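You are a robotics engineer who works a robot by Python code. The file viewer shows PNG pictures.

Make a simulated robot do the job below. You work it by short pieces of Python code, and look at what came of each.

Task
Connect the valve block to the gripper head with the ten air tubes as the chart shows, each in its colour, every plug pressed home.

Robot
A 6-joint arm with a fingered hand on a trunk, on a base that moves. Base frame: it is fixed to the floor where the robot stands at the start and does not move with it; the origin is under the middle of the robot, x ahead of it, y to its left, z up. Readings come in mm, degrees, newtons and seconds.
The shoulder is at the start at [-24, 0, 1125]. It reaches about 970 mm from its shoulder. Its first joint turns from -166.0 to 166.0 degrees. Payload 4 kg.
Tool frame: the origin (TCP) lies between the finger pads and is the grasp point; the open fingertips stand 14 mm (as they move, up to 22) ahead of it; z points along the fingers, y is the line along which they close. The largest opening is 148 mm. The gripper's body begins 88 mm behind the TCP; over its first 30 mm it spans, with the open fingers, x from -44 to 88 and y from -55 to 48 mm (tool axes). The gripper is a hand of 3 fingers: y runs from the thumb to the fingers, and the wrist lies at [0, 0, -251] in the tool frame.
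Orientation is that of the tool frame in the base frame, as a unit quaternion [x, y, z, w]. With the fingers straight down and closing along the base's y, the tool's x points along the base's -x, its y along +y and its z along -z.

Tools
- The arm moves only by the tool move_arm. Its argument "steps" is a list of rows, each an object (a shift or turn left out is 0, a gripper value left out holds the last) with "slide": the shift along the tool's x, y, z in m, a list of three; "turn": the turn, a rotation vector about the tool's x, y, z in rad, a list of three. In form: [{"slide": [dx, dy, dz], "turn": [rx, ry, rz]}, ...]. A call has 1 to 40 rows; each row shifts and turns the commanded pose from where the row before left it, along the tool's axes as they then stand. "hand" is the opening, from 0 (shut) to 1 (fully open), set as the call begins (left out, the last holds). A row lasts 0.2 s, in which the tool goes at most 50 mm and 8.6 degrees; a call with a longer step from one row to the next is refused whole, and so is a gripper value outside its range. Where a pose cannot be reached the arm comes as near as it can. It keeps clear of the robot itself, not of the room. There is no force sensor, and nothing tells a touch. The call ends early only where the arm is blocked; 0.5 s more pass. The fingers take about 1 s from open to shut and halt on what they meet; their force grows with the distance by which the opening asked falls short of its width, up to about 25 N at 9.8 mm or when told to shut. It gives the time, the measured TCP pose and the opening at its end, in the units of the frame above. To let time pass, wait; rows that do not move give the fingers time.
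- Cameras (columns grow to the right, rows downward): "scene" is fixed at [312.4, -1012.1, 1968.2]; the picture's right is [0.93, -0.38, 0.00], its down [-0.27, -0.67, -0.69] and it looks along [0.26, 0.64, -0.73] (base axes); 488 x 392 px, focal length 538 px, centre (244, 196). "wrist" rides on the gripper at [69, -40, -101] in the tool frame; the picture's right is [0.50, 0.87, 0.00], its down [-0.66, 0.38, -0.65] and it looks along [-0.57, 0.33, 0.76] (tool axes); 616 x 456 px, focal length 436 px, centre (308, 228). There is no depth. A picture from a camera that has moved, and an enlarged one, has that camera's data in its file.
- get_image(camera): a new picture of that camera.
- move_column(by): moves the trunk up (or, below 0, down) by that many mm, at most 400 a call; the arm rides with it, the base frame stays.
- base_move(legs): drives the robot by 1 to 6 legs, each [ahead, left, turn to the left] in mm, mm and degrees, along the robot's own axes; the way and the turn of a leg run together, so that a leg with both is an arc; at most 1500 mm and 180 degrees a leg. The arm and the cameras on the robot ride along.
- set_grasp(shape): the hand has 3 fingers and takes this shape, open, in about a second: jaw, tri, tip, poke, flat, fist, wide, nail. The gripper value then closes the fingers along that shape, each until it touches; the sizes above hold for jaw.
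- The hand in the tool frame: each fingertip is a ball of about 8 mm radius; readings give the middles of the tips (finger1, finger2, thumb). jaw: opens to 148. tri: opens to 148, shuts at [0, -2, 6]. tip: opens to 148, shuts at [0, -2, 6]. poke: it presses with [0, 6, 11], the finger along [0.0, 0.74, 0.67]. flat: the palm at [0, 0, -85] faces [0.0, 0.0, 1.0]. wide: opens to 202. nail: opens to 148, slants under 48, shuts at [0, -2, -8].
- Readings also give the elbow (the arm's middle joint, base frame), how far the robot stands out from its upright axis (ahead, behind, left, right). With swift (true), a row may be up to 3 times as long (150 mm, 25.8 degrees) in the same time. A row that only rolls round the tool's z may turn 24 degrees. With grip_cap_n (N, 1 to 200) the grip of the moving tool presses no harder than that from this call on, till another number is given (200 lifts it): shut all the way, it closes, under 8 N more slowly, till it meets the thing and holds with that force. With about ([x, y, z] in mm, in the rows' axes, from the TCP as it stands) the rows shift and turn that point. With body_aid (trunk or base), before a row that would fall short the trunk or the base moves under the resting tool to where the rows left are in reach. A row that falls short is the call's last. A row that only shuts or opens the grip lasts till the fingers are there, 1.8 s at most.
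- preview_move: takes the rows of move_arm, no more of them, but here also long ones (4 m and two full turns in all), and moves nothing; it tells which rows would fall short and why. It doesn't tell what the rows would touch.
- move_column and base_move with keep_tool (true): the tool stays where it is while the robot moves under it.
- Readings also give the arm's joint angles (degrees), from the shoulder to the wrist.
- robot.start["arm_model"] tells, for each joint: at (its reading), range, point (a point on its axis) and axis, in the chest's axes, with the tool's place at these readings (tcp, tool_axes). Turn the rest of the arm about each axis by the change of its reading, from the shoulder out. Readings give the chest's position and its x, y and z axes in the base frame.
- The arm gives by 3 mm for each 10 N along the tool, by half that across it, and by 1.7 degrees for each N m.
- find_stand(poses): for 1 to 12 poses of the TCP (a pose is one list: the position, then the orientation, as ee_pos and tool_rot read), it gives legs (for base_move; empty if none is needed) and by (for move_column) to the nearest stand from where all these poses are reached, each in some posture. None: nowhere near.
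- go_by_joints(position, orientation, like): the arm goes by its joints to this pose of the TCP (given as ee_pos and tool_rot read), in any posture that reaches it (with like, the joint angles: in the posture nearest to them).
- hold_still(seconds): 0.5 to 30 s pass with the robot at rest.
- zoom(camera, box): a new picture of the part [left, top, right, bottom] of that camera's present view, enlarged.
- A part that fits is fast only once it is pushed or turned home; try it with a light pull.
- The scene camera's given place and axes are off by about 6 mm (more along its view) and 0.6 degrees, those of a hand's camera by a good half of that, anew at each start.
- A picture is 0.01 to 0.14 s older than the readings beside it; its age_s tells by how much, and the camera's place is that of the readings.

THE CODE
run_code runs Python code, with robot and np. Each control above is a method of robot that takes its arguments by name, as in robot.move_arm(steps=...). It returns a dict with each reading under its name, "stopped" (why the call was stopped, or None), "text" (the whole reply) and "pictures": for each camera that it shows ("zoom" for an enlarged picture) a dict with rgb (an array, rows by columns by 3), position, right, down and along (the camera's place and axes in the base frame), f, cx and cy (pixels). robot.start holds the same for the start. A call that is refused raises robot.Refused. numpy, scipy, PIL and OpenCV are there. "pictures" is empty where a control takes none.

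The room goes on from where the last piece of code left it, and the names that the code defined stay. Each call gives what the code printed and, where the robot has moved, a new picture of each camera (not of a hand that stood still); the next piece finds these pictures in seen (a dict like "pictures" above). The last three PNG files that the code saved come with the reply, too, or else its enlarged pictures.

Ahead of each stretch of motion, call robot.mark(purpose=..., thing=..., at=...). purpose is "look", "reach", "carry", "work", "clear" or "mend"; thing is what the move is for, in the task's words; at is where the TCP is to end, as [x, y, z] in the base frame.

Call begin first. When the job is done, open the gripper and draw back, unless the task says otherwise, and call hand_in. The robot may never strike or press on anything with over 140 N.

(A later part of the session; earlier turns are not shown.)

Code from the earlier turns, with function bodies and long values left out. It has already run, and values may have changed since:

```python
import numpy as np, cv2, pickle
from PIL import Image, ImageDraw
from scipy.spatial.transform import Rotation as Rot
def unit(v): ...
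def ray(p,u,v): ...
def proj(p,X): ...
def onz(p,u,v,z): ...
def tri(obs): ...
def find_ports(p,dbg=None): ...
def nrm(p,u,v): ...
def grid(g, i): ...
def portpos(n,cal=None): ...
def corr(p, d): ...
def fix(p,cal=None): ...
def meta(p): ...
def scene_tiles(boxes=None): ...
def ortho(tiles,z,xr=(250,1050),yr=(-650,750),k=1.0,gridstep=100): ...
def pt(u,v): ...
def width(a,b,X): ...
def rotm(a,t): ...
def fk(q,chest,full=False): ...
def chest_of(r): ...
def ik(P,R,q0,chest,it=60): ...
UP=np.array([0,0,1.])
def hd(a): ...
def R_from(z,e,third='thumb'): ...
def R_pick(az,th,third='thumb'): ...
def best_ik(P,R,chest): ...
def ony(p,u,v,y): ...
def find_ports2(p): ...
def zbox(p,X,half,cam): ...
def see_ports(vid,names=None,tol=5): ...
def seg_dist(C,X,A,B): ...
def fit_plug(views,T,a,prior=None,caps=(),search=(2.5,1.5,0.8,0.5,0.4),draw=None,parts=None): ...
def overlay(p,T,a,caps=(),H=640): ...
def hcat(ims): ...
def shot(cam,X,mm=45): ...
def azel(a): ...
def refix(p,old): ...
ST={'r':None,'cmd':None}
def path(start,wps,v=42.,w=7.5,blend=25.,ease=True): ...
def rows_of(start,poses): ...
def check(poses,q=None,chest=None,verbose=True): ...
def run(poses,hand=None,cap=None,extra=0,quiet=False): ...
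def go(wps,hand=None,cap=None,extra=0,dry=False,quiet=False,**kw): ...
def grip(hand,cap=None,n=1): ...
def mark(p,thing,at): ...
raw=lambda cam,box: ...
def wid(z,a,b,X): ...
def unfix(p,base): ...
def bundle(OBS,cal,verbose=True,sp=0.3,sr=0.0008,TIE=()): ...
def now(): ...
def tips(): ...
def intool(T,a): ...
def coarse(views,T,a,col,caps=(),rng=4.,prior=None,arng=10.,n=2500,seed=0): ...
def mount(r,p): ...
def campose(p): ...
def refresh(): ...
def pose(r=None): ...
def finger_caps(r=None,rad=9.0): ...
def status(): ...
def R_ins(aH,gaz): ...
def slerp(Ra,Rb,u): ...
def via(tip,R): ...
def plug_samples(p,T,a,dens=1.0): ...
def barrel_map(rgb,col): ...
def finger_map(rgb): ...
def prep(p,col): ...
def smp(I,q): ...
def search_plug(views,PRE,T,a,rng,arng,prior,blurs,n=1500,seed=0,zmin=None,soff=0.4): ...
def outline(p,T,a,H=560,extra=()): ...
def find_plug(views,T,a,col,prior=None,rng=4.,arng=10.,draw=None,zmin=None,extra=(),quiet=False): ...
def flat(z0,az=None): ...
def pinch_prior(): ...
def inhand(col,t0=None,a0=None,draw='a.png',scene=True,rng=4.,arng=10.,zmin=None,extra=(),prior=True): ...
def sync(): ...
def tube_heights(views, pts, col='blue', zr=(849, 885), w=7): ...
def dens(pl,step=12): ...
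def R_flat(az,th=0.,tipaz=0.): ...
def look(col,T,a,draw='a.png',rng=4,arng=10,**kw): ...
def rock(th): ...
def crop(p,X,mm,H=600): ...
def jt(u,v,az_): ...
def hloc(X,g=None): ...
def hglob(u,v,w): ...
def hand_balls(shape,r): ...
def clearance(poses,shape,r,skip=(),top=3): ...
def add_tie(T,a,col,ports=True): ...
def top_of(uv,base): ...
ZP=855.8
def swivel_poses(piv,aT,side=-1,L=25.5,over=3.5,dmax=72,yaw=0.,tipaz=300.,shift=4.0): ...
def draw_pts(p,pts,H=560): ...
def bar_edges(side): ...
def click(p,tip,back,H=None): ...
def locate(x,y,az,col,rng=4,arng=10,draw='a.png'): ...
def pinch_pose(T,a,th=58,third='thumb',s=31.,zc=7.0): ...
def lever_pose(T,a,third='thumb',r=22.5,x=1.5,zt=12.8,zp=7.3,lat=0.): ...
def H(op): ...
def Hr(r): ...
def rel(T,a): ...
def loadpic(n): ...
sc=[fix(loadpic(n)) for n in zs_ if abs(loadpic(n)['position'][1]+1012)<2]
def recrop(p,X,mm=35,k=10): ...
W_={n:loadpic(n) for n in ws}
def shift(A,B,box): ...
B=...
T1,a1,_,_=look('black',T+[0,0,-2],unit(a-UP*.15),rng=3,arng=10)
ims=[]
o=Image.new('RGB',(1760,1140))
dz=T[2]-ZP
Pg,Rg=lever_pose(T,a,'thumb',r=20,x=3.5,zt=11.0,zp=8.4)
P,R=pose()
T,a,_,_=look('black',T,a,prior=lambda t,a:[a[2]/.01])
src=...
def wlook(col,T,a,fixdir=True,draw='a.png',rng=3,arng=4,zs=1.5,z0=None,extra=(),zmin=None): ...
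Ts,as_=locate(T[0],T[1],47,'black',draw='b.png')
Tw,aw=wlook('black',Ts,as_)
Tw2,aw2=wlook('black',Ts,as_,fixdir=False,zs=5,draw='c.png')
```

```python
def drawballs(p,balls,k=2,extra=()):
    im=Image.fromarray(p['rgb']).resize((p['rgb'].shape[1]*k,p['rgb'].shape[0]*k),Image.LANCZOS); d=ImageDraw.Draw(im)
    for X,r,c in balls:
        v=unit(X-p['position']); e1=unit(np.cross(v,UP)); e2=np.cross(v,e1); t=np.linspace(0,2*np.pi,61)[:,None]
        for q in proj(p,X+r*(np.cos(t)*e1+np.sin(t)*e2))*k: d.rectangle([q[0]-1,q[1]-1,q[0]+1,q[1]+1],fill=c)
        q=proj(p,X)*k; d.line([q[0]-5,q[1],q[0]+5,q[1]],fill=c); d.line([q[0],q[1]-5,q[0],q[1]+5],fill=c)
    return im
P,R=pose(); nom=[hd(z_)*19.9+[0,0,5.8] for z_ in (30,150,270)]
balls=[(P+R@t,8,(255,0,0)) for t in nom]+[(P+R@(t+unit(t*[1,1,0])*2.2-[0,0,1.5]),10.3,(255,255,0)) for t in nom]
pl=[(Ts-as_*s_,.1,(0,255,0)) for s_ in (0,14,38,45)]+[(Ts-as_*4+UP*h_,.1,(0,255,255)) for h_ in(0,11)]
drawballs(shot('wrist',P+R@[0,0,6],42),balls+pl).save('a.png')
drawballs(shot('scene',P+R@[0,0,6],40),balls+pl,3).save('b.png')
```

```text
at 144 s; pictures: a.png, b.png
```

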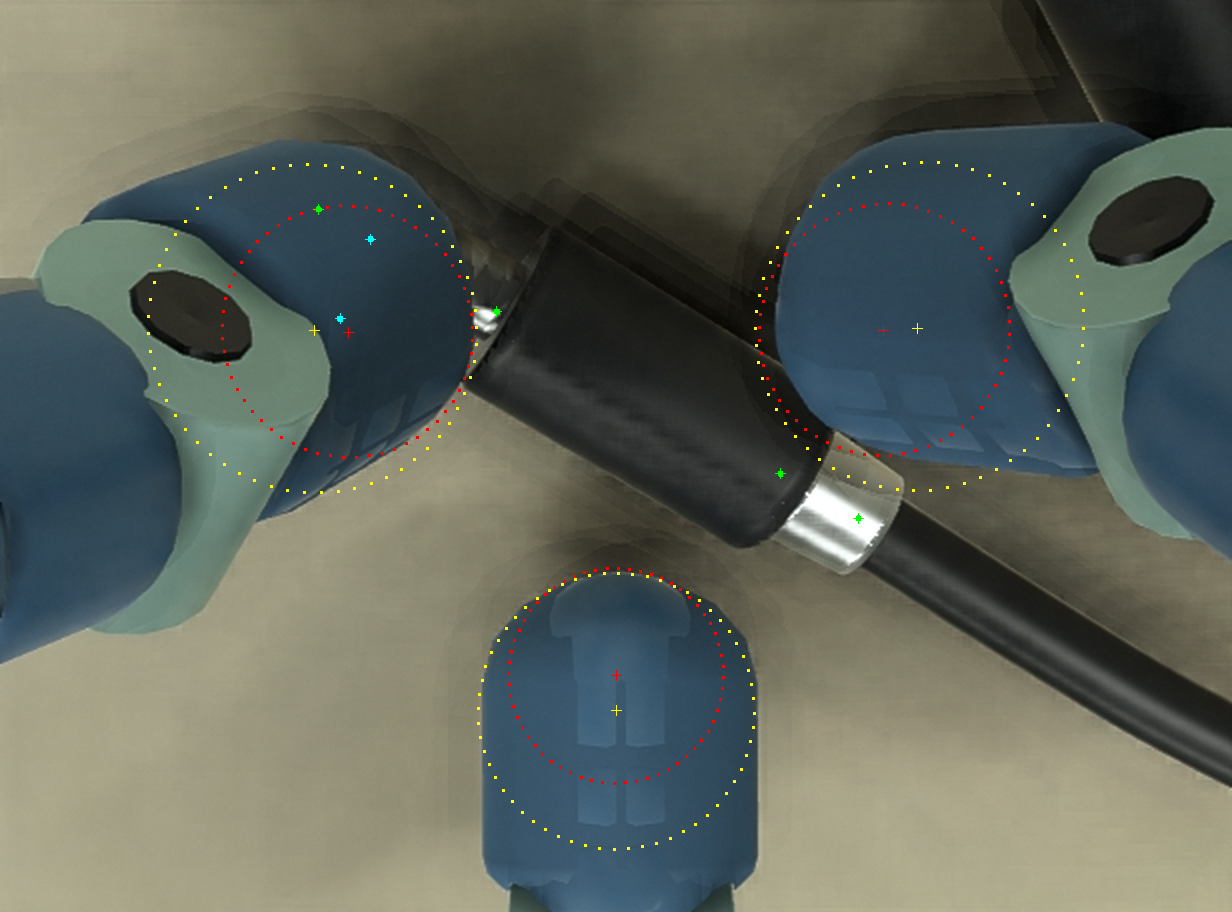

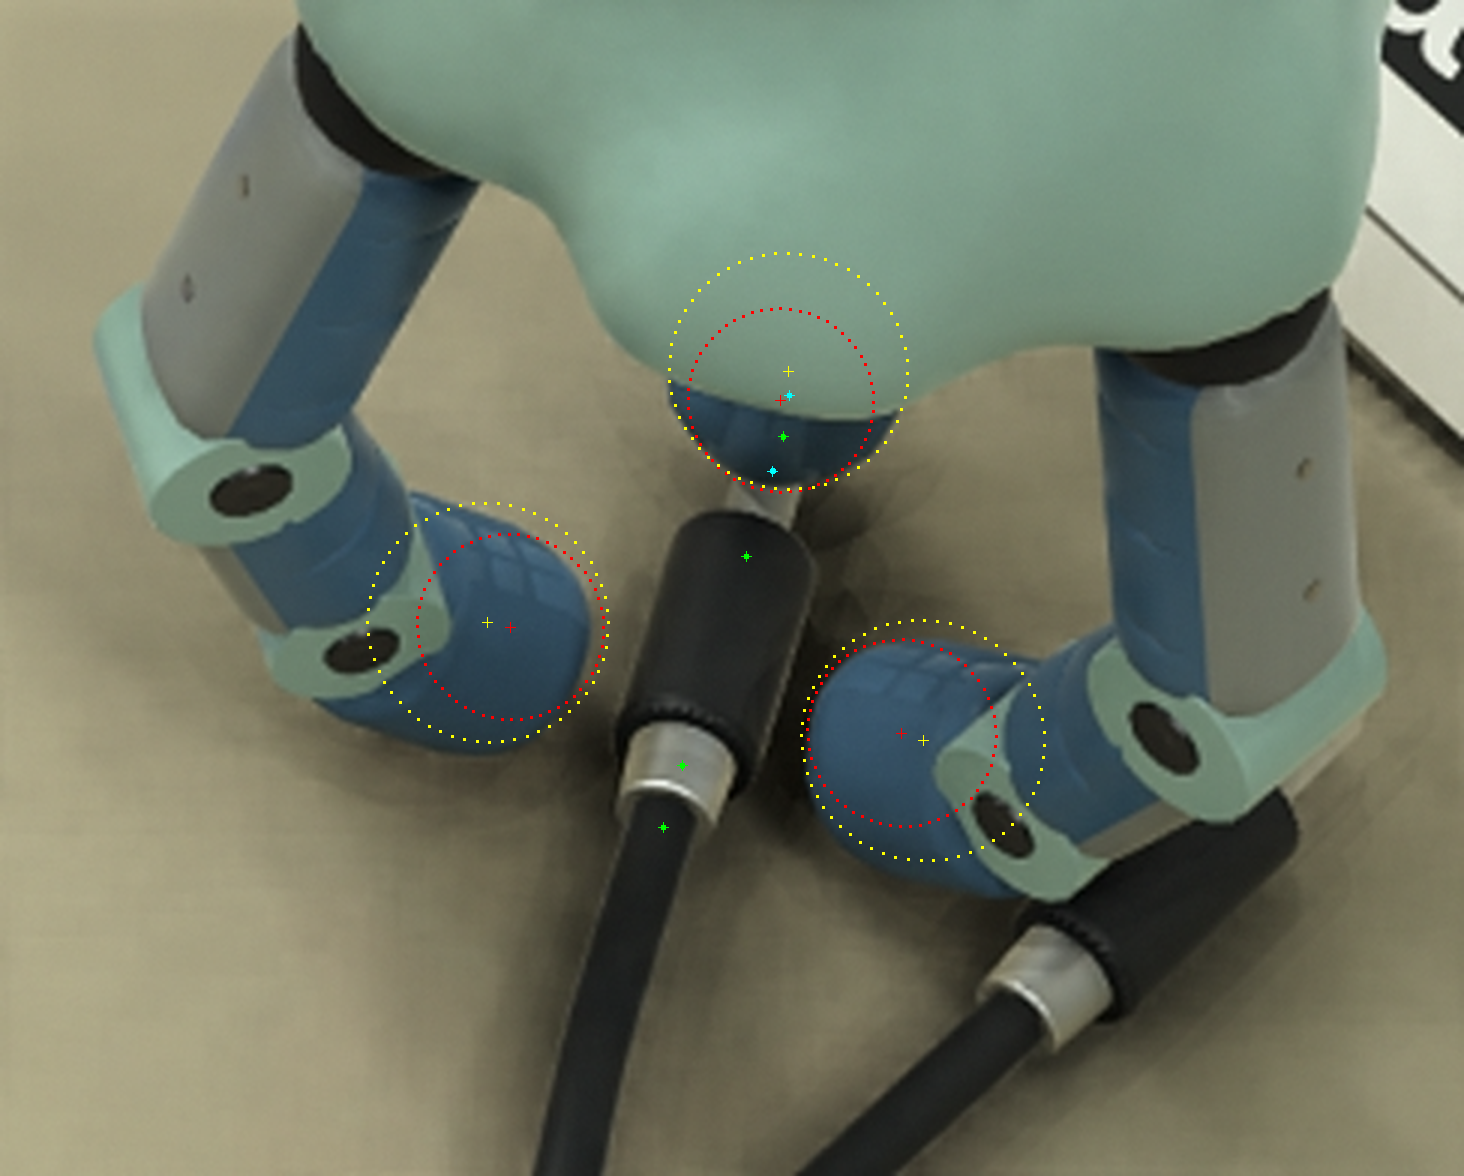

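```python
sync(); P,R=pose(); az=47.5
Pa=P+hd(az)*1.0-hd(az+90)*1.2
go([(Pa,R,3),(Pa-UP*6.3,R,4)],extra=2,ease=False)
T1,a1,_,_=look('black',Ts+[0,0,-2],unit(hd(az)-UP*.2),rng=3,arng=10)
rel(T1,a1)
zs=shot('scene',T-a*25,45); T_0=np.array([860.03,-321.38,855.58]); o=hcat([recrop(sc[0],T_0-a*30),recrop(sc[-2],T_0-a*30),recrop(zs,T_0-a*30)]); d=ImageDraw.Draw(o)
for y in range(0,700,100): d.line([0,y,o.width,y],fill=(255,0,0))
o.save('b.png')
```

```text
rows 3 ik err 0.58 end [ 38.  78.   0.  14.  10.  81. 105.] min [ 38.  77.   0.  14.  10.  80. 105.] max [ 38.  78.   0.  16.  10.  81. 105.] step 2.0
t 145.7 P [ 841.91 -337.08  865.79] dP [-2.74  2.06  2.16] dR [-0.37 -0.24  0.04] w 25.7 tips [[18.2, 9.7, 6.3], [-18.7, 10.4, 5.5], [-0.3, -20.2, 5.2]] q [ 38.  79.   0.  11.  10.  82. 106.]
plug [ 859.94 -321.74  856.5 ] (44.4, -11.7) scores [-16.92 -17.14 -17.25] spread [0.05 0.04] off [-0.12  0.08]
tool: tip [  3.77 -22.42  11.39] dir [ 0.09 -0.95  0.29] phi 73.0 az -84.7
   f1 s 30.8 off [17.14  2.77  3.89] 17.8
   f2 s 34.9 off [-19.4   -0.47   4.3 ] 19.9
   th s 4.3 off [-3.69 -1.85 -4.95] 6.4
f1: s 30.8 lat -17.3 up -4.2 z 9.4 | f2: s 34.9 lat 19.4 up -4.3 z 10.2 | th: s 4.3 lat 3.8 up 5.2 z 13.3 r [20.6 21.4 20.2] tz [6.3 5.5 5.2]
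at 146 s; pictures: scene, wrist, a.png, b.png
```

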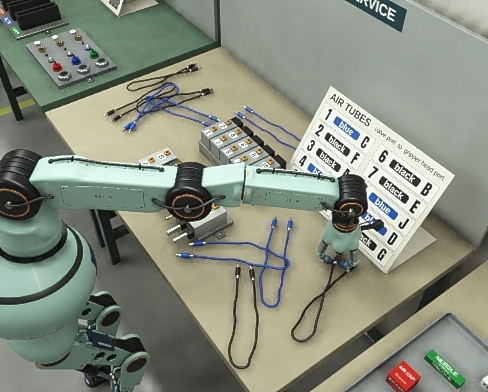

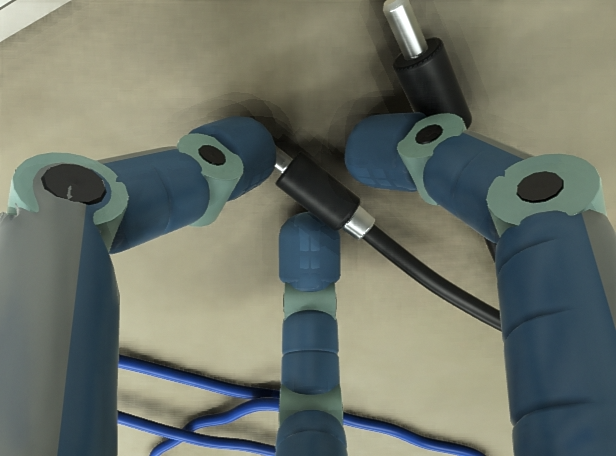

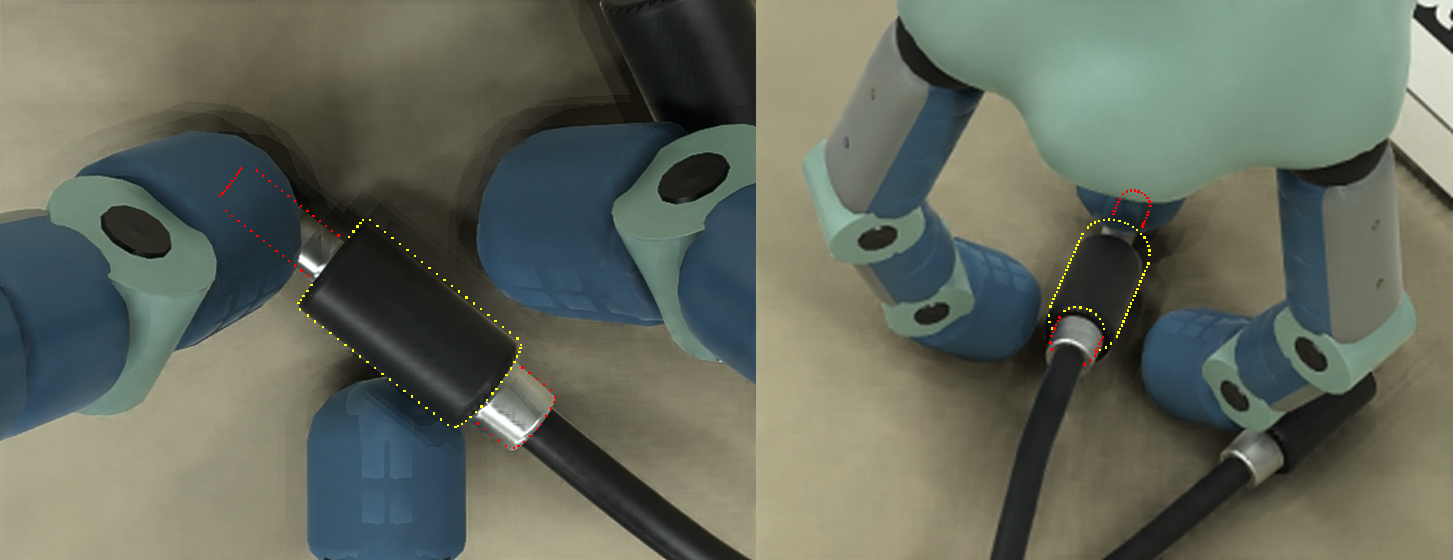

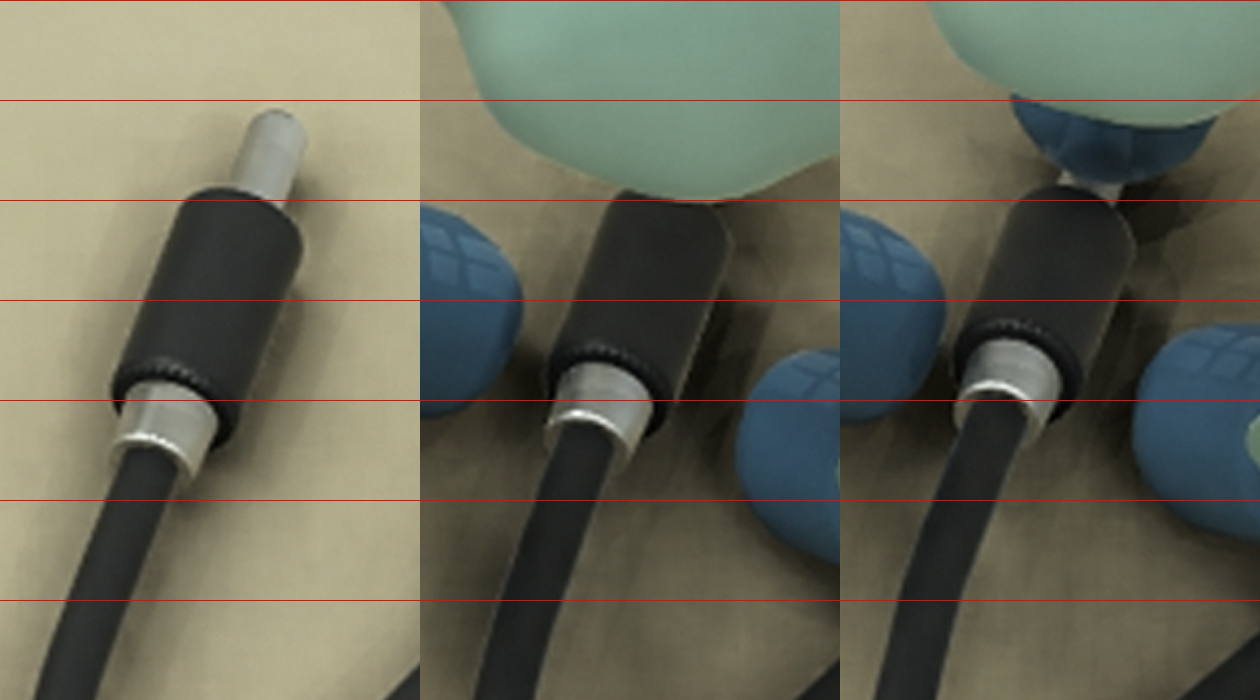

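```python
mark('reach','black air tube plug',pose()[0])
grip(H(9),cap=3,n=2)
T1,a1,_,_=look('black',T1+[0,0,-2],a1,rng=3,arng=10)
rel(T1,a1)
```

```text
t 147.1 P [ 843.47 -337.38  865.95] dP [-1.18  1.77  2.32] dR [-0.34 -0.28  0.08] w 18.6 tips [[12.9, 6.7, 4.6], [-12.6, 7.1, 4.9], [-0.1, -18.2, 6.8]] q [ 37.  79.   0.  11.  10.  82. 106.]
plug [ 857.44 -323.3   853.96] (48.2, -13.3) scores [-8.03 -8.06 -8.11] spread [0.18 0.05] off [-0.14 -0.06]
tool: tip [  1.51 -18.58  13.77] dir [ 0.02 -0.95  0.32] phi 71.4 az -88.6
   f1 s 26.6 off [12.01  0.07 -0.66] 12.0
   f2 s 27.5 off [-13.47  -0.36  -0.08] 13.5
   th s 2.6 off [-1.55 -2.11 -6.13] 6.7
f1: s 26.6 lat -12.0 up 0.7 z 11.5 | f2: s 27.5 lat 13.5 up 0.1 z 11.2 | th: s 2.6 lat 1.6 up 6.5 z 11.7 r [14.5 14.5 18.2] tz [4.6 4.9 6.8]
at 147 s; pictures: scene, wrist, a.png
```

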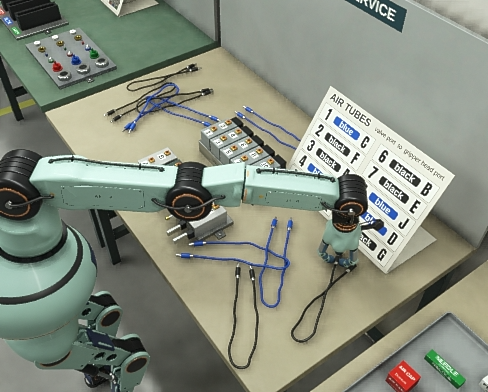

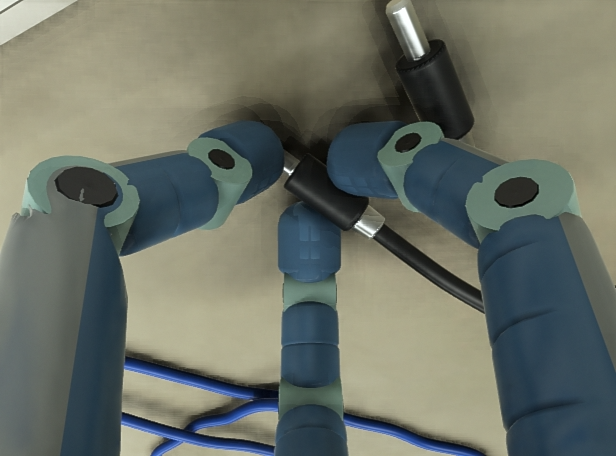

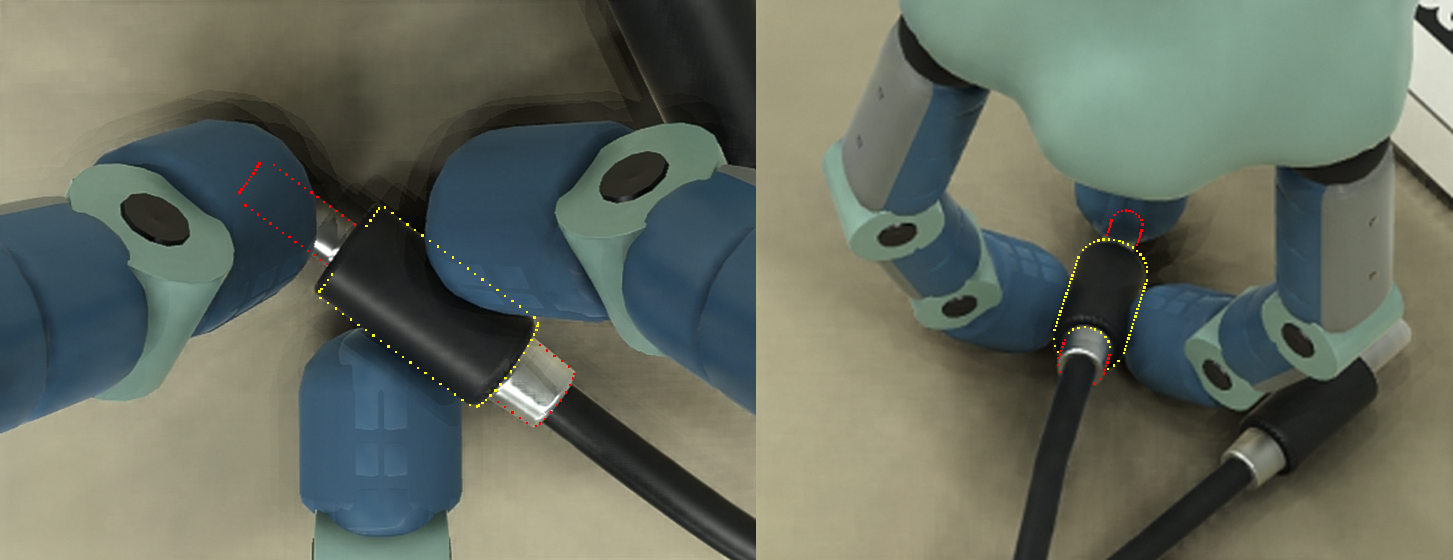

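```python
src='''
def tilt_about(P,R,M,az,deg):
    Q=Rot.from_rotvec(-hd(az+90)*np.radians(deg)).as_matrix(); return M+Q@(P-M),Q@R
'''
open('lib17.py','w').write(src); exec(src)
Pc,Rc=ST['cmd']; M=Pc+Rc@[0,7.2,5.0]
wps=[tilt_about(Pc,Rc,M,az,d) for d in (7,14,21,28)]
print(azel(wps[-1][1][:,2]))
run(wps,extra=1)
T1,a1,_,_=look('black',T1+[0,0,3],unit(hd(az)-UP*.0),rng=4,arng=20)
rel(T1,a1)
```

```text
(48.6, -56.6)
t 148.4 P [ 839.19 -342.43  867.54] dP [-3.15 -0.75  1.43] dR [-0.48 -0.05  0.01] w 18.5 tips [[13.7, 5.9, 4.7], [-12.6, 7.1, 4.9], [-0.7, -15.6, 4.7]] q [47. 68.  0. 44. 43. 64. 78.]
plug [ 855.17 -325.46  861.74] (51.5, 0.3) scores [-45.32 -45.32 -45.4 ] spread [0.04 0.06] off [-0.09  0.05]
tool: tip [  1.04 -16.35  17.57] dir [-0.04 -0.84  0.54] phi 57.3 az -92.4
   f1 s 26.1 off [11.73  0.28  1.22] 11.8
   f2 s 26.1 off [-14.57   1.51   1.4 ] 14.7
   th s 7.5 off [-2.01 -5.57 -8.82] 10.6
f1: s 26.1 lat -11.8 up -1.0 z 11.4 | f2: s 26.1 lat 14.5 up -2.2 z 10.2 | th: s 7.5 lat 2.2 up 10.4 z 22.9 r [14.9 14.5 15.6] tz [4.7 4.9 4.7]
at 148 s; pictures: scene, wrist, a.png
```

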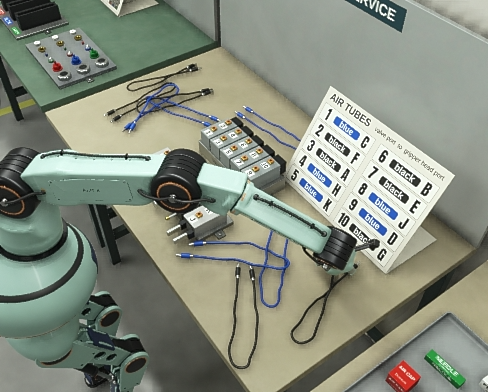

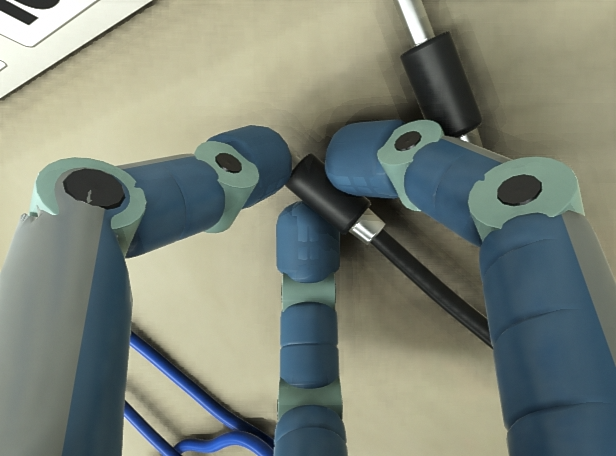

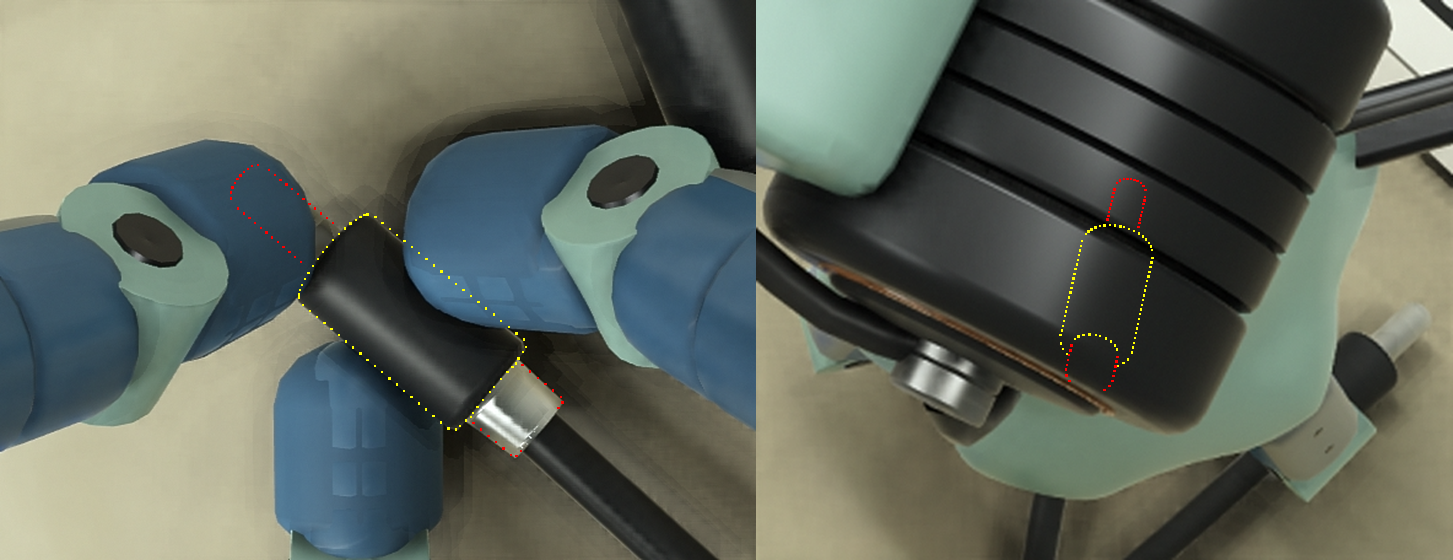

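```python
src='''
def pinchfit(col,T,a,i=0,j=1,draw='a.png',rng=3,arng=8):
    X=tips(); m=(X[i]+X[j])/2; ex=unit(X[i]-X[j]); P,R=pose(); v=shot('wrist',T-a*24,34)
    pr=lambda t,aa:[(np.tensordot(ex,t-aa*((T-m)@a),1)-ex@m)/.08]
    T,a=find_plug([v],T,a,col,prior=pr,rng=rng,arng=arng,draw=draw)
    s_=(T-m)@a; n=unit(np.cross(ex,a)); n*=np.sign(n@(X[3-i-j]-m)); t,b=R.T@(T-P),R.T@a
    print('pinch s',s_.round(1),'h',((T-m)@n).round(1),'gap',np.linalg.norm(X[i]-X[j]).round(1),'phi',np.degrees(np.arccos(b[2])).round(1),'tip',t)
    return T,a
'''
open('lib18.py','w').write(src); exec(src)
T1,a1=pinchfit('black',T1,a1); rel(T1,a1)
```

```text
plug [ 853.98 -324.38  859.4 ] (52.1, 0.2) scores [6.24 6.24 6.23] spread [0.02 0.01] off [-0.  0.]
pinch s 26.2 h -0.7 gap 26.3 phi 57.2 tip [ -0.6  -15.12  19.54]
f1: s 26.3 lat -13.1 up 1.3 z 11.4 | f2: s 26.0 lat 13.2 up 0.1 z 10.2 | th: s 7.6 lat 0.6 up 12.7 z 22.9 r [14.9 14.5 15.6] tz [4.7 4.9 4.7]
at 148 s; pictures: a.png
```

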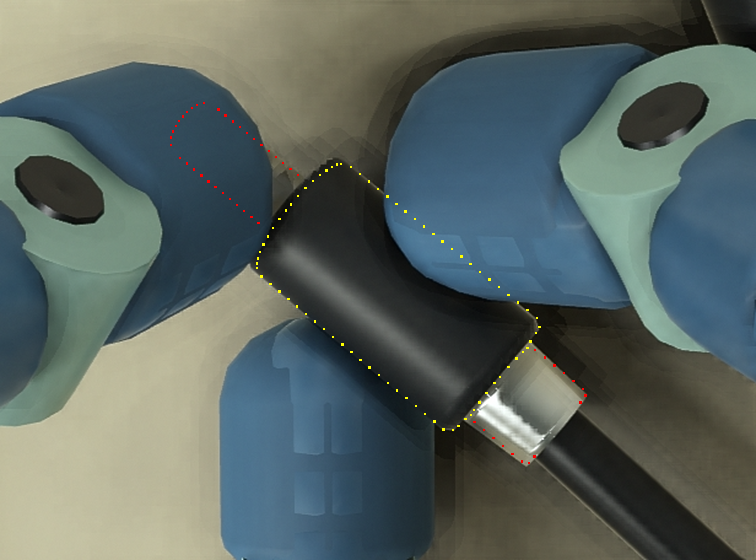

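```python
mark('mend','black air tube plug',T_0+[0,0,40])
Pc,Rc=ST['cmd']
go([(Pc+UP*2,Rc,2),(Pc+UP*35,R_pick(47,15),25)],hand=Hr(20),cap=200)
r=robot.base_move(legs=[[0,-230,0]],keep_tool=True); ST['r']=r; print(r['text']); sync()
T,a=locate(860,-321.4,47,'black')
```

```text
rows 5 ik err 0.04 end [41. 66.  0. 35. 21. 70. 99.] min [41. 66.  0. 35. 21. 64. 78.] max [47. 69.  0. 44. 43. 70. 99.] step 8.0
t 150.4 P [ 840.3  -341.05  903.06] dP [-2.03  0.63  1.95] dR [-0.18 -0.01 -0.26] w 24.2 tips [[16.7, 9.7, 6.1], [-17.3, 10.1, 6.0], [0.3, -20.0, 5.8]] q [41. 66.  0. 36. 20. 69. 99.]
time: 155.5
ee_pos: [840.2, -340.1, 901.7]
tool_rot: [0.921, -0.367, 0.05, -0.119]
grip_width: 24.2
shape: jaw
fingertips: [[16.7, 9.7, 6.1], [-17.3, 10.1, 6.0], [0.3, -20.0, 5.8]]
joint angles: [23.7, 41.2, 0.0, 84.5, 23.4, 41.4, 106.5]
elbow: [520.7, -325.4, 1349.1]
trunk travel left (down, up): [-277.0, 39.0]
robot x, y, heading: [239.9, -277.8, 13.3]
stands out: [639.0, 276.0, 349.0, 292.0]
chest position: [192.1, -289.0, 1131.1]
chest axes: [[0.9651, 0.2276, -0.1296], [-0.2296, 0.9733, 0.0001], [0.1262, 0.0296, 0.9916]]
plug [ 856.13 -324.28  855.61] (50.5, -0.5) scores [34.31 34.3  34.3 ] spread [0.01 0.01] off [ 0. -0.]
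at 155 s; pictures: scene, wrist, a.png
```

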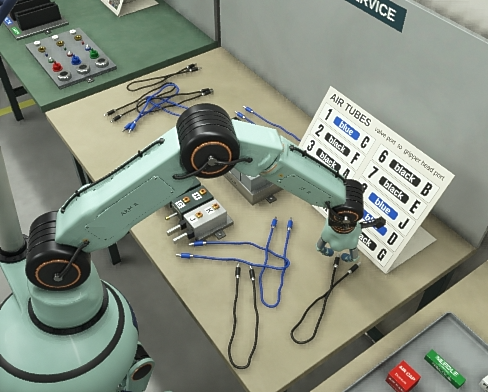

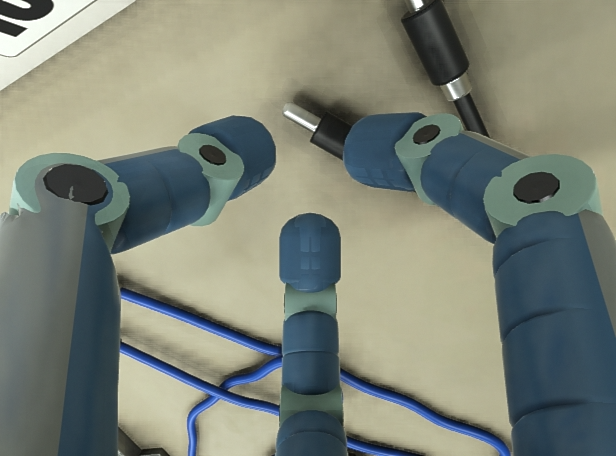

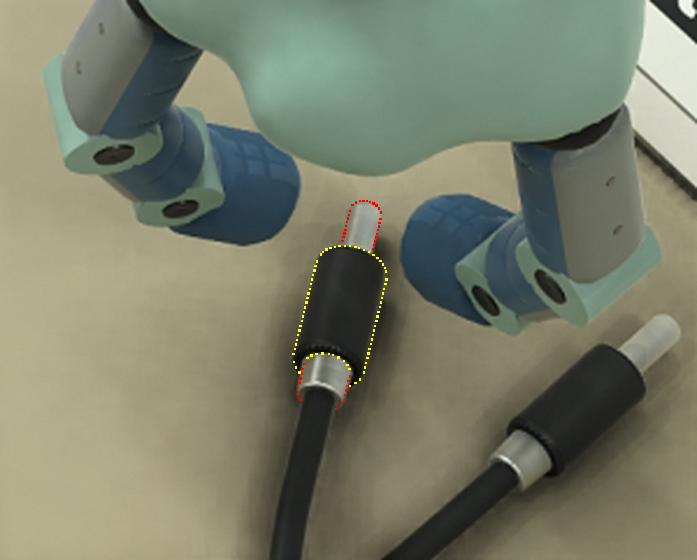

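```python
ch=chest_of(ST['r'])
Pg,Rg=lever_pose(T,a,'thumb',r=38,x=3.5,zt=11.3,zp=19.5)
print(clearance([(Pg,Rg)],'jaw',38))
mark('reach','black air tube plug',Pg)
ps=go([(Pg+UP*9,Rg,20)],dry=True); c=clearance(ps,'jaw',38); print(c)
assert c[0][1][0]>12
go([(Pg+UP*9,Rg,20)],hand=Hr(38),extra=1)
def ovl(T,a,r,cams=('wrist','scene'),mm=50):
    P,R=pose(); nom=[hd(z_)*r_+[0,0,5.8] for z_,r_ in zip((30,150,270),np.broadcast_to(r,3))]
    balls=[(P+R@t,8,(255,0,0)) for t in nom]+[(T-a*s_,.1,(0,255,0)) for s_ in (0,14,38,45)]+[(T-a*3.5+UP*(P+R@nom[2]-T)[2],.1,(0,255,255))]
    hcat([drawballs(shot(c,P+R@[0,-10,6],mm),balls,2) for c in cams]).resize((1800,690)).save('b.png')
T1,a1,_,_=look('black',T,a,prior=flat(ZP)); rel(T1,a1); rel(T,a); ovl(T,a,38)
```

```text
[('chart', (22.9, 'cam', 0)), ('vtab', (221.0, 'th2', 0)), ('vbase', (236.4, 'th2', 0))]
rows 5 ik err 0.03 end [ 18.  49.   0.  70.  -5.  59. 128.] min [ 18.  41.   0.  70.  -5.  41. 106.] max [ 24.  49.   0.  84.  23.  59. 128.] step 9.0
every row is in reach
fingertips at the last pose, as now bent (base frame): [[839.0, -374.0, 876.0], [812.0, -352.0, 876.0], [844.0, -340.0, 871.0]]
[('chart', (26.5, 'cam', 4)), ('vtab', (223.0, 'th2', 4)), ('vbase', (236.9, 'th2', 4))]
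rows 5 ik err 0.03 end [ 18.  49.   0.  70.  -5.  59. 128.] min [ 18.  41.   0.  70.  -5.  41. 106.] max [ 24.  49.   0.  84.  23.  59. 128.] step 9.0
t 156.7 P [ 831.07 -353.43  881.07] dP [0.54 1.9  0.16] dR [-0.02 -0.09  0.  ] w 59.7 tips [[33.1, 19.2, 4.9], [-32.9, 18.5, 6.2], [0.4, -38.1, 6.1]] q [ 17.  50.   0.  69.  -5.  59. 128.]
plug [ 855.18 -324.36  856.03] (50.8, -0.7) scores [41.29 41.17 41.01] spread [0.04 0.03] off [ 0.65 -0.12]
tool: tip [  0.08 -40.96  19.37] dir [-0.   -0.99 -0.13] phi 97.6 az -90.3
   f1 s 57.9 off [ 32.75   2.78 -22.09] 39.6
   f2 s 57.1 off [-33.25   2.9  -20.68] 39.3
   th s 1.1 off [  0.32   1.78 -13.42] 13.5
f1: s 57.9 lat -32.7 up 22.3 z 29.8 | f2: s 57.1 lat 33.3 up 20.8 z 28.3 | th: s 1.1 lat -0.3 up 13.5 z 20.4 r [38.3 37.7 38.1] tz [4.9 6.2 6.1]
f1: s 58.2 lat -32.3 up 23.4 z 29.8 | f2: s 57.6 lat 33.7 up 21.9 z 28.3 | th: s 1.6 lat 0.4 up 14.0 z 20.4 r [38.3 37.7 38.1] tz [4.9 6.2 6.1]
at 157 s; pictures: scene, wrist, a.png, b.png
```

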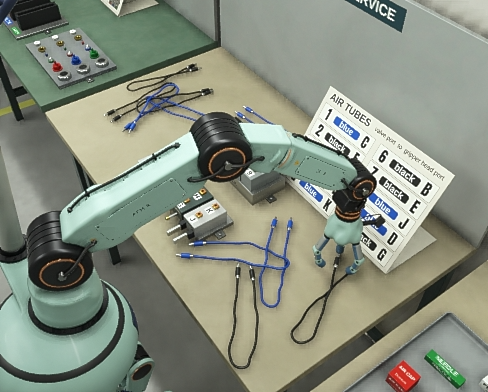

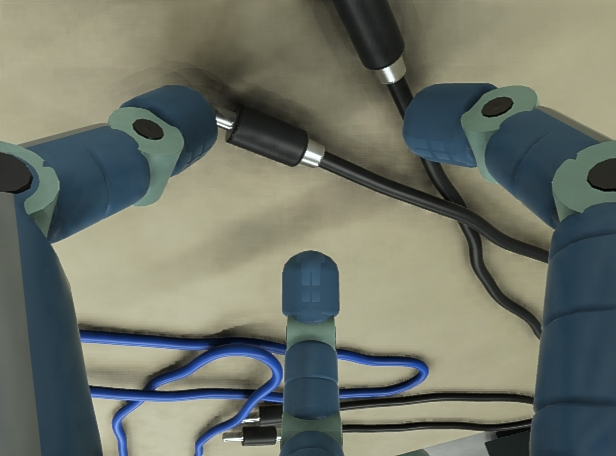

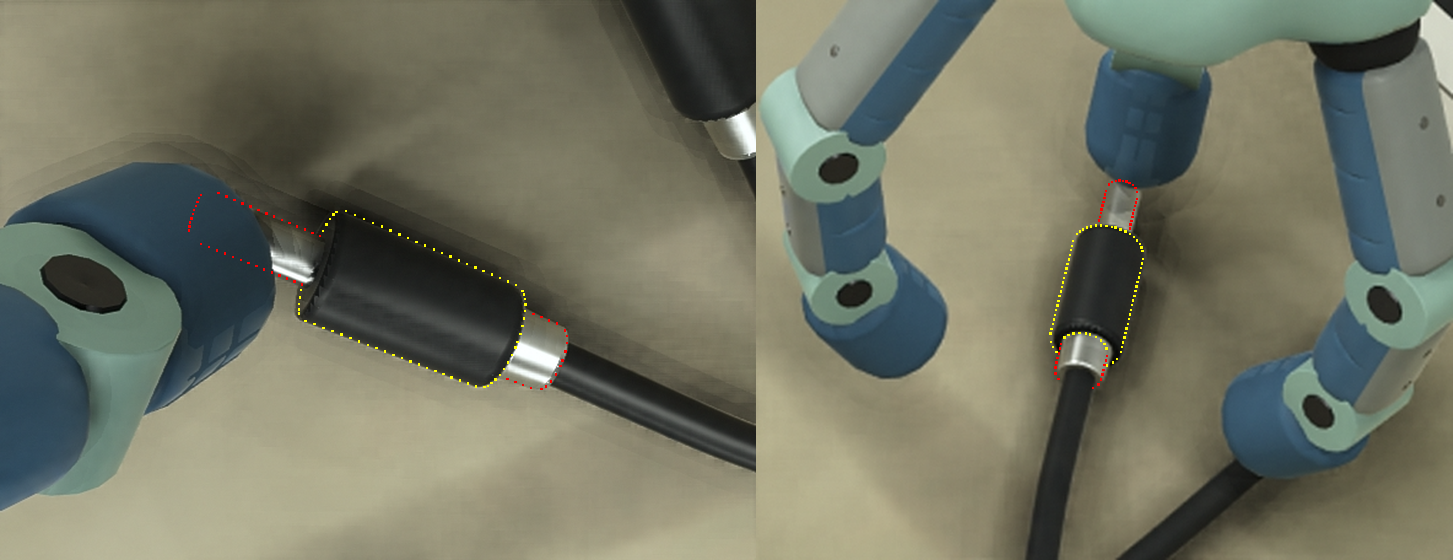

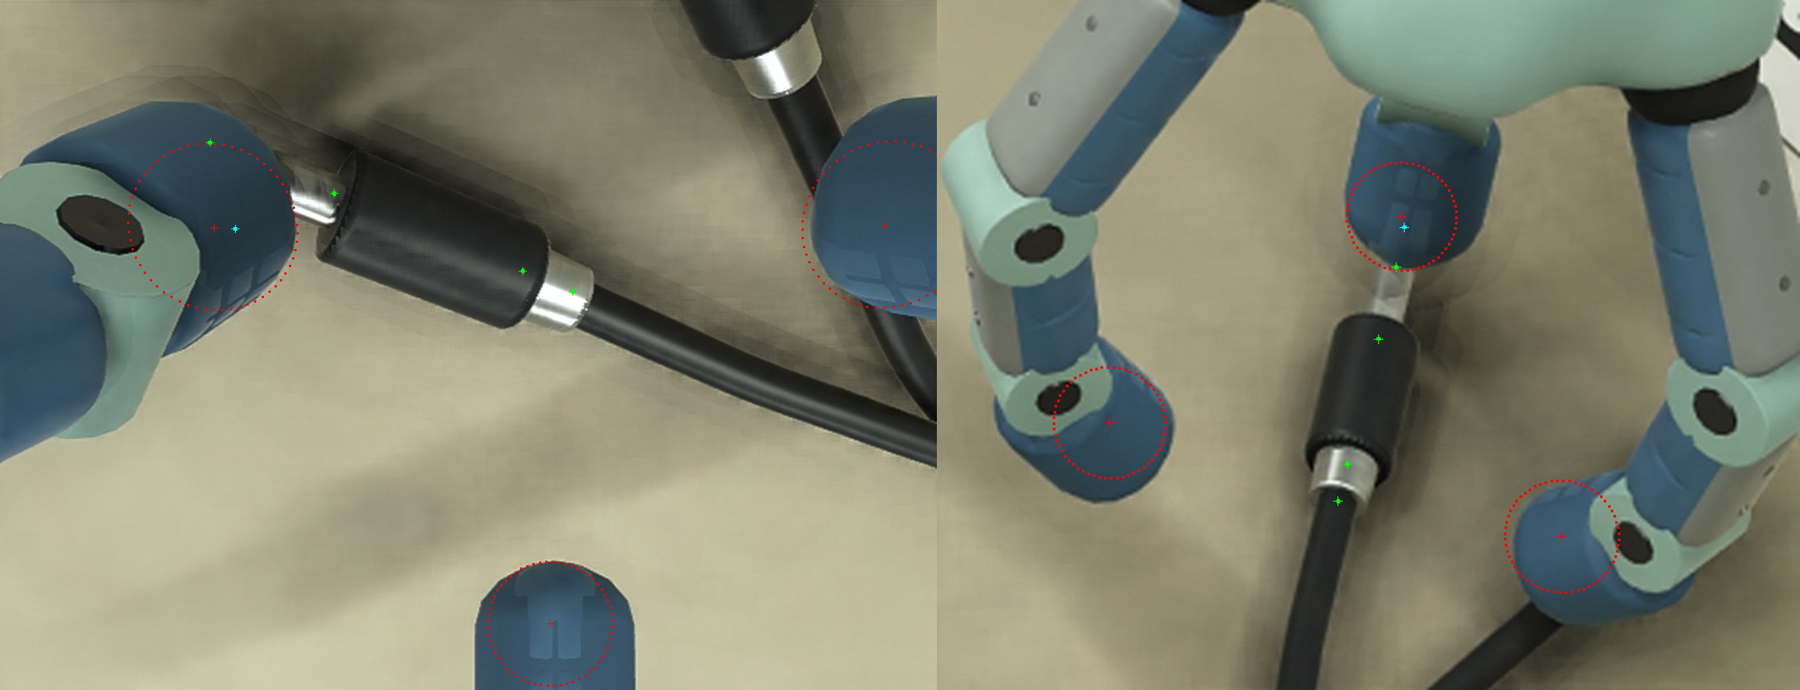

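```python
sync(); P,R=pose(); az=50.6
Pa=P-hd(az)*2.2+hd(az+90)*1.3
run([(Pa-UP*2,R),(Pa-UP*6,R),(Pa-UP*9.2,R)],extra=1)
T1,a1,_,_=look('black',T+[0,0,-3],unit(hd(az)-UP*.22),rng=3,arng=10); rel(T1,a1); ovl(T1,a1,38)
```

```text
t 157.6 P [ 827.51 -355.49  871.17] dP [-1.16 -1.19 -0.7 ] dR [ 0.12 -0.27 -0.02] w 60.1 tips [[33.1, 19.2, 4.9], [-32.9, 18.5, 6.2], [0.4, -38.1, 6.1]] q [ 17.  50.   0.  70.  -5.  57. 128.]
plug [ 854.63 -326.83  853.97] (49.7, -13.0) scores [21.2  21.18 21.17] spread [0.06 0.07] off [-0.3  -0.25]
tool: tip [  2.62 -41.38  11.58] dir [ 0.01 -1.    0.09] phi 85.0 az -89.3
   f1 s 60.5 off [31.26  0.28 -1.4 ] 31.3
   f2 s 60.6 off [-34.74  -0.46  -0.1 ] 34.7
   th s 3.8 off [-2.17 -0.48 -5.15] 5.6
f1: s 60.5 lat -31.2 up 1.6 z 19.9 | f2: s 60.6 lat 34.8 up -0.1 z 18.3 | th: s 3.8 lat 2.2 up 5.2 z 10.6 r [38.3 37.7 38.1] tz [4.9 6.2 6.1]
at 158 s; pictures: scene, wrist, a.png, b.png
```

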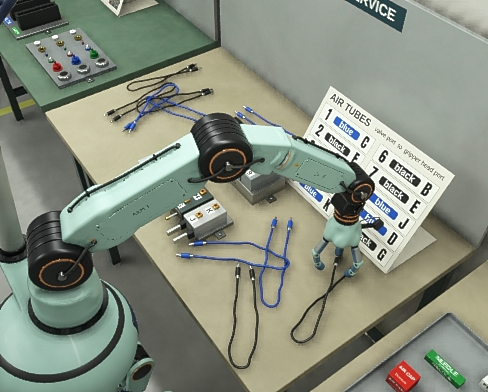

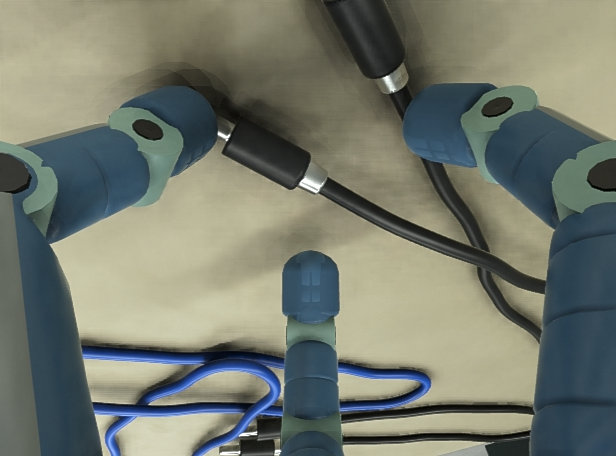

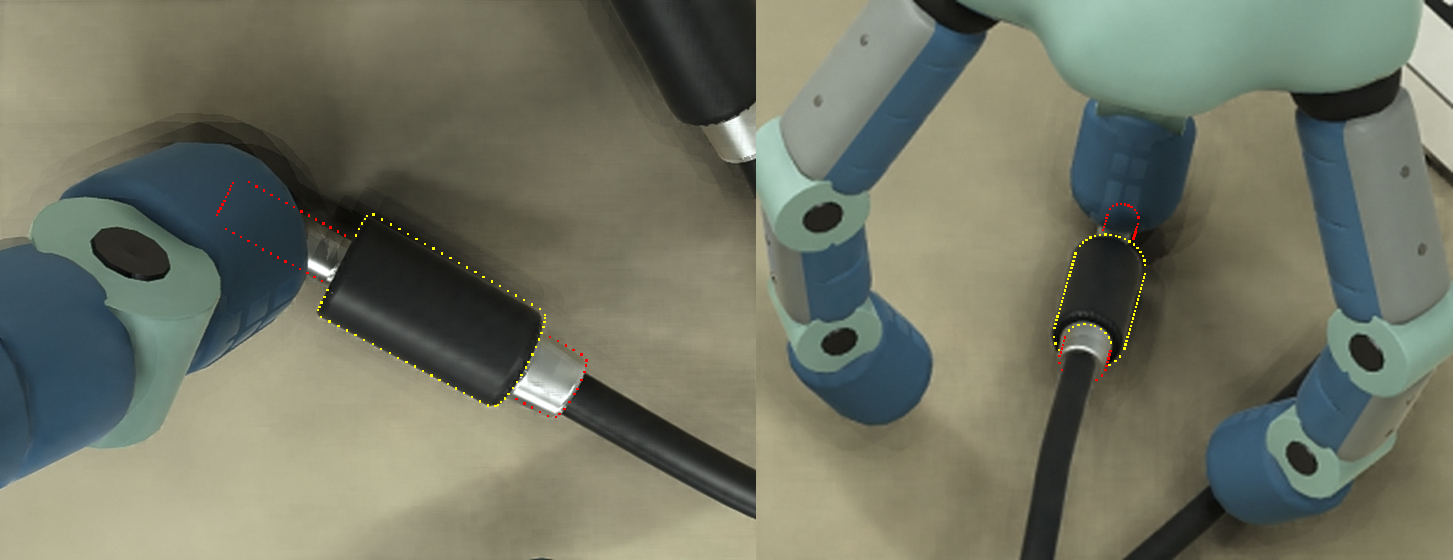

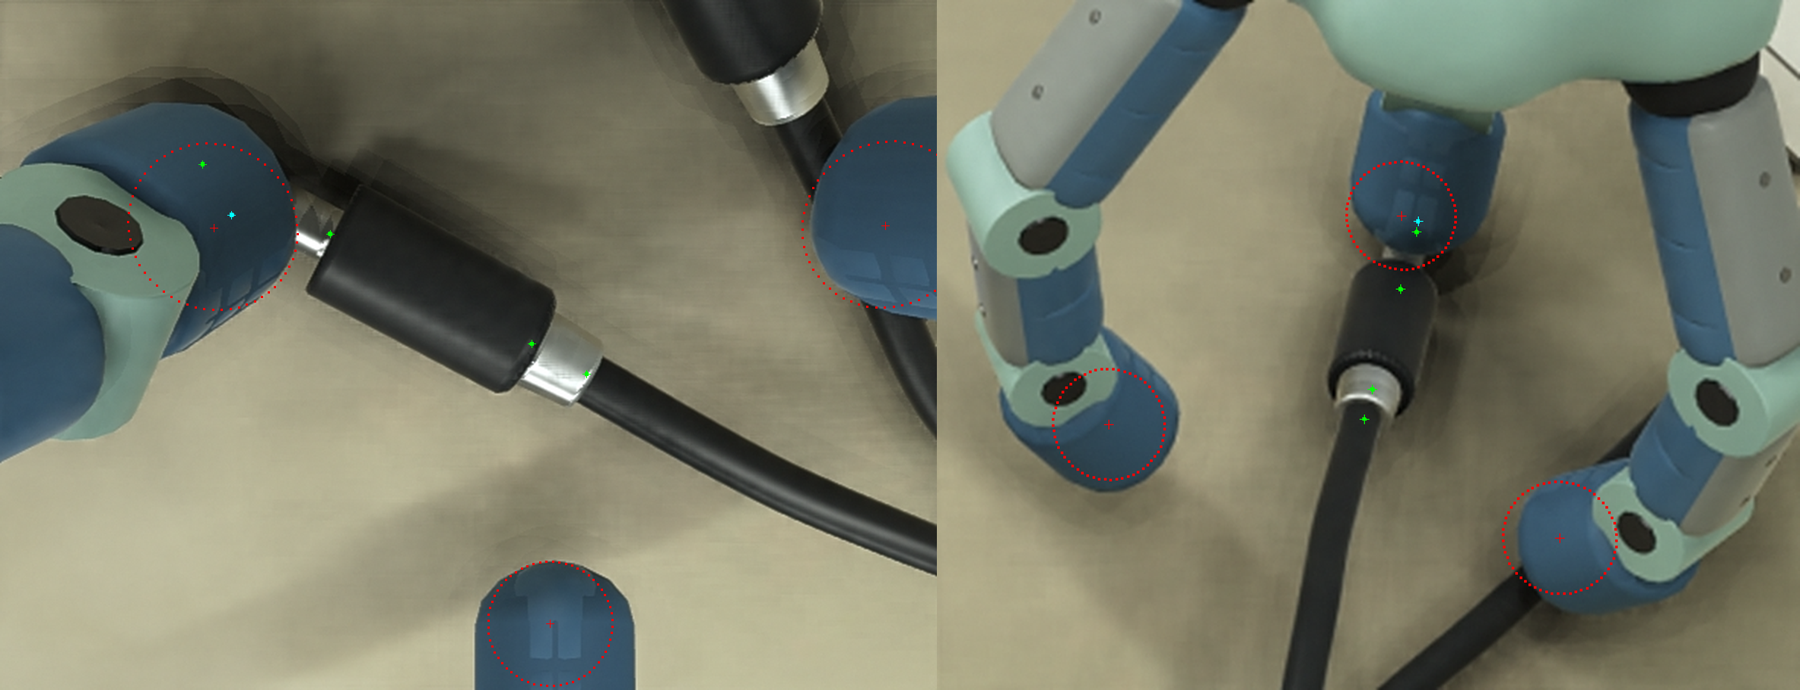

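```python
grip(Hr(18),cap=2,n=2)
T1,a1,_,_=look('black',T1,a1,rng=5,arng=10); rel(T1,a1)
```

```text
t 163.0 P [ 828.22 -355.04  871.13] dP [-0.45 -0.74 -0.73] dR [-0.01 -0.09 -0.07] w 35.4 tips [[18.6, 10.7, 4.7], [-18.0, 11.0, 5.0], [-0.1, -24.3, 4.9]] q [ 17.  50.   0.  70.  -5.  57. 128.]
plug [ 852.45 -310.69  855.06] (76.0, -27.1) scores [ 3.03 -0.29 -6.71] spread [ 4.9  20.95] off [0.29 0.19]
tool: tip [ -9.61 -51.41   8.82] dir [-0.39 -0.86  0.34] phi 70.4 az -114.2
   f1 s 65.6 off [ 2.91  5.67 17.89] 19.0
   f2 s 51.7 off [-28.31  17.97  13.51] 36.2
   th s 28.3 off [-1.39  2.79  5.56] 6.4
f1: s 65.6 lat 0.9 up -19.0 z 18.9 | f2: s 51.7 lat 34.0 up -12.2 z 18.5 | th: s 28.3 lat 2.8 up -5.7 z 13.6 r [21.5 21.1 24.3] tz [4.7 5.  4.9]
at 167 s; pictures: scene, wrist, a.png
```

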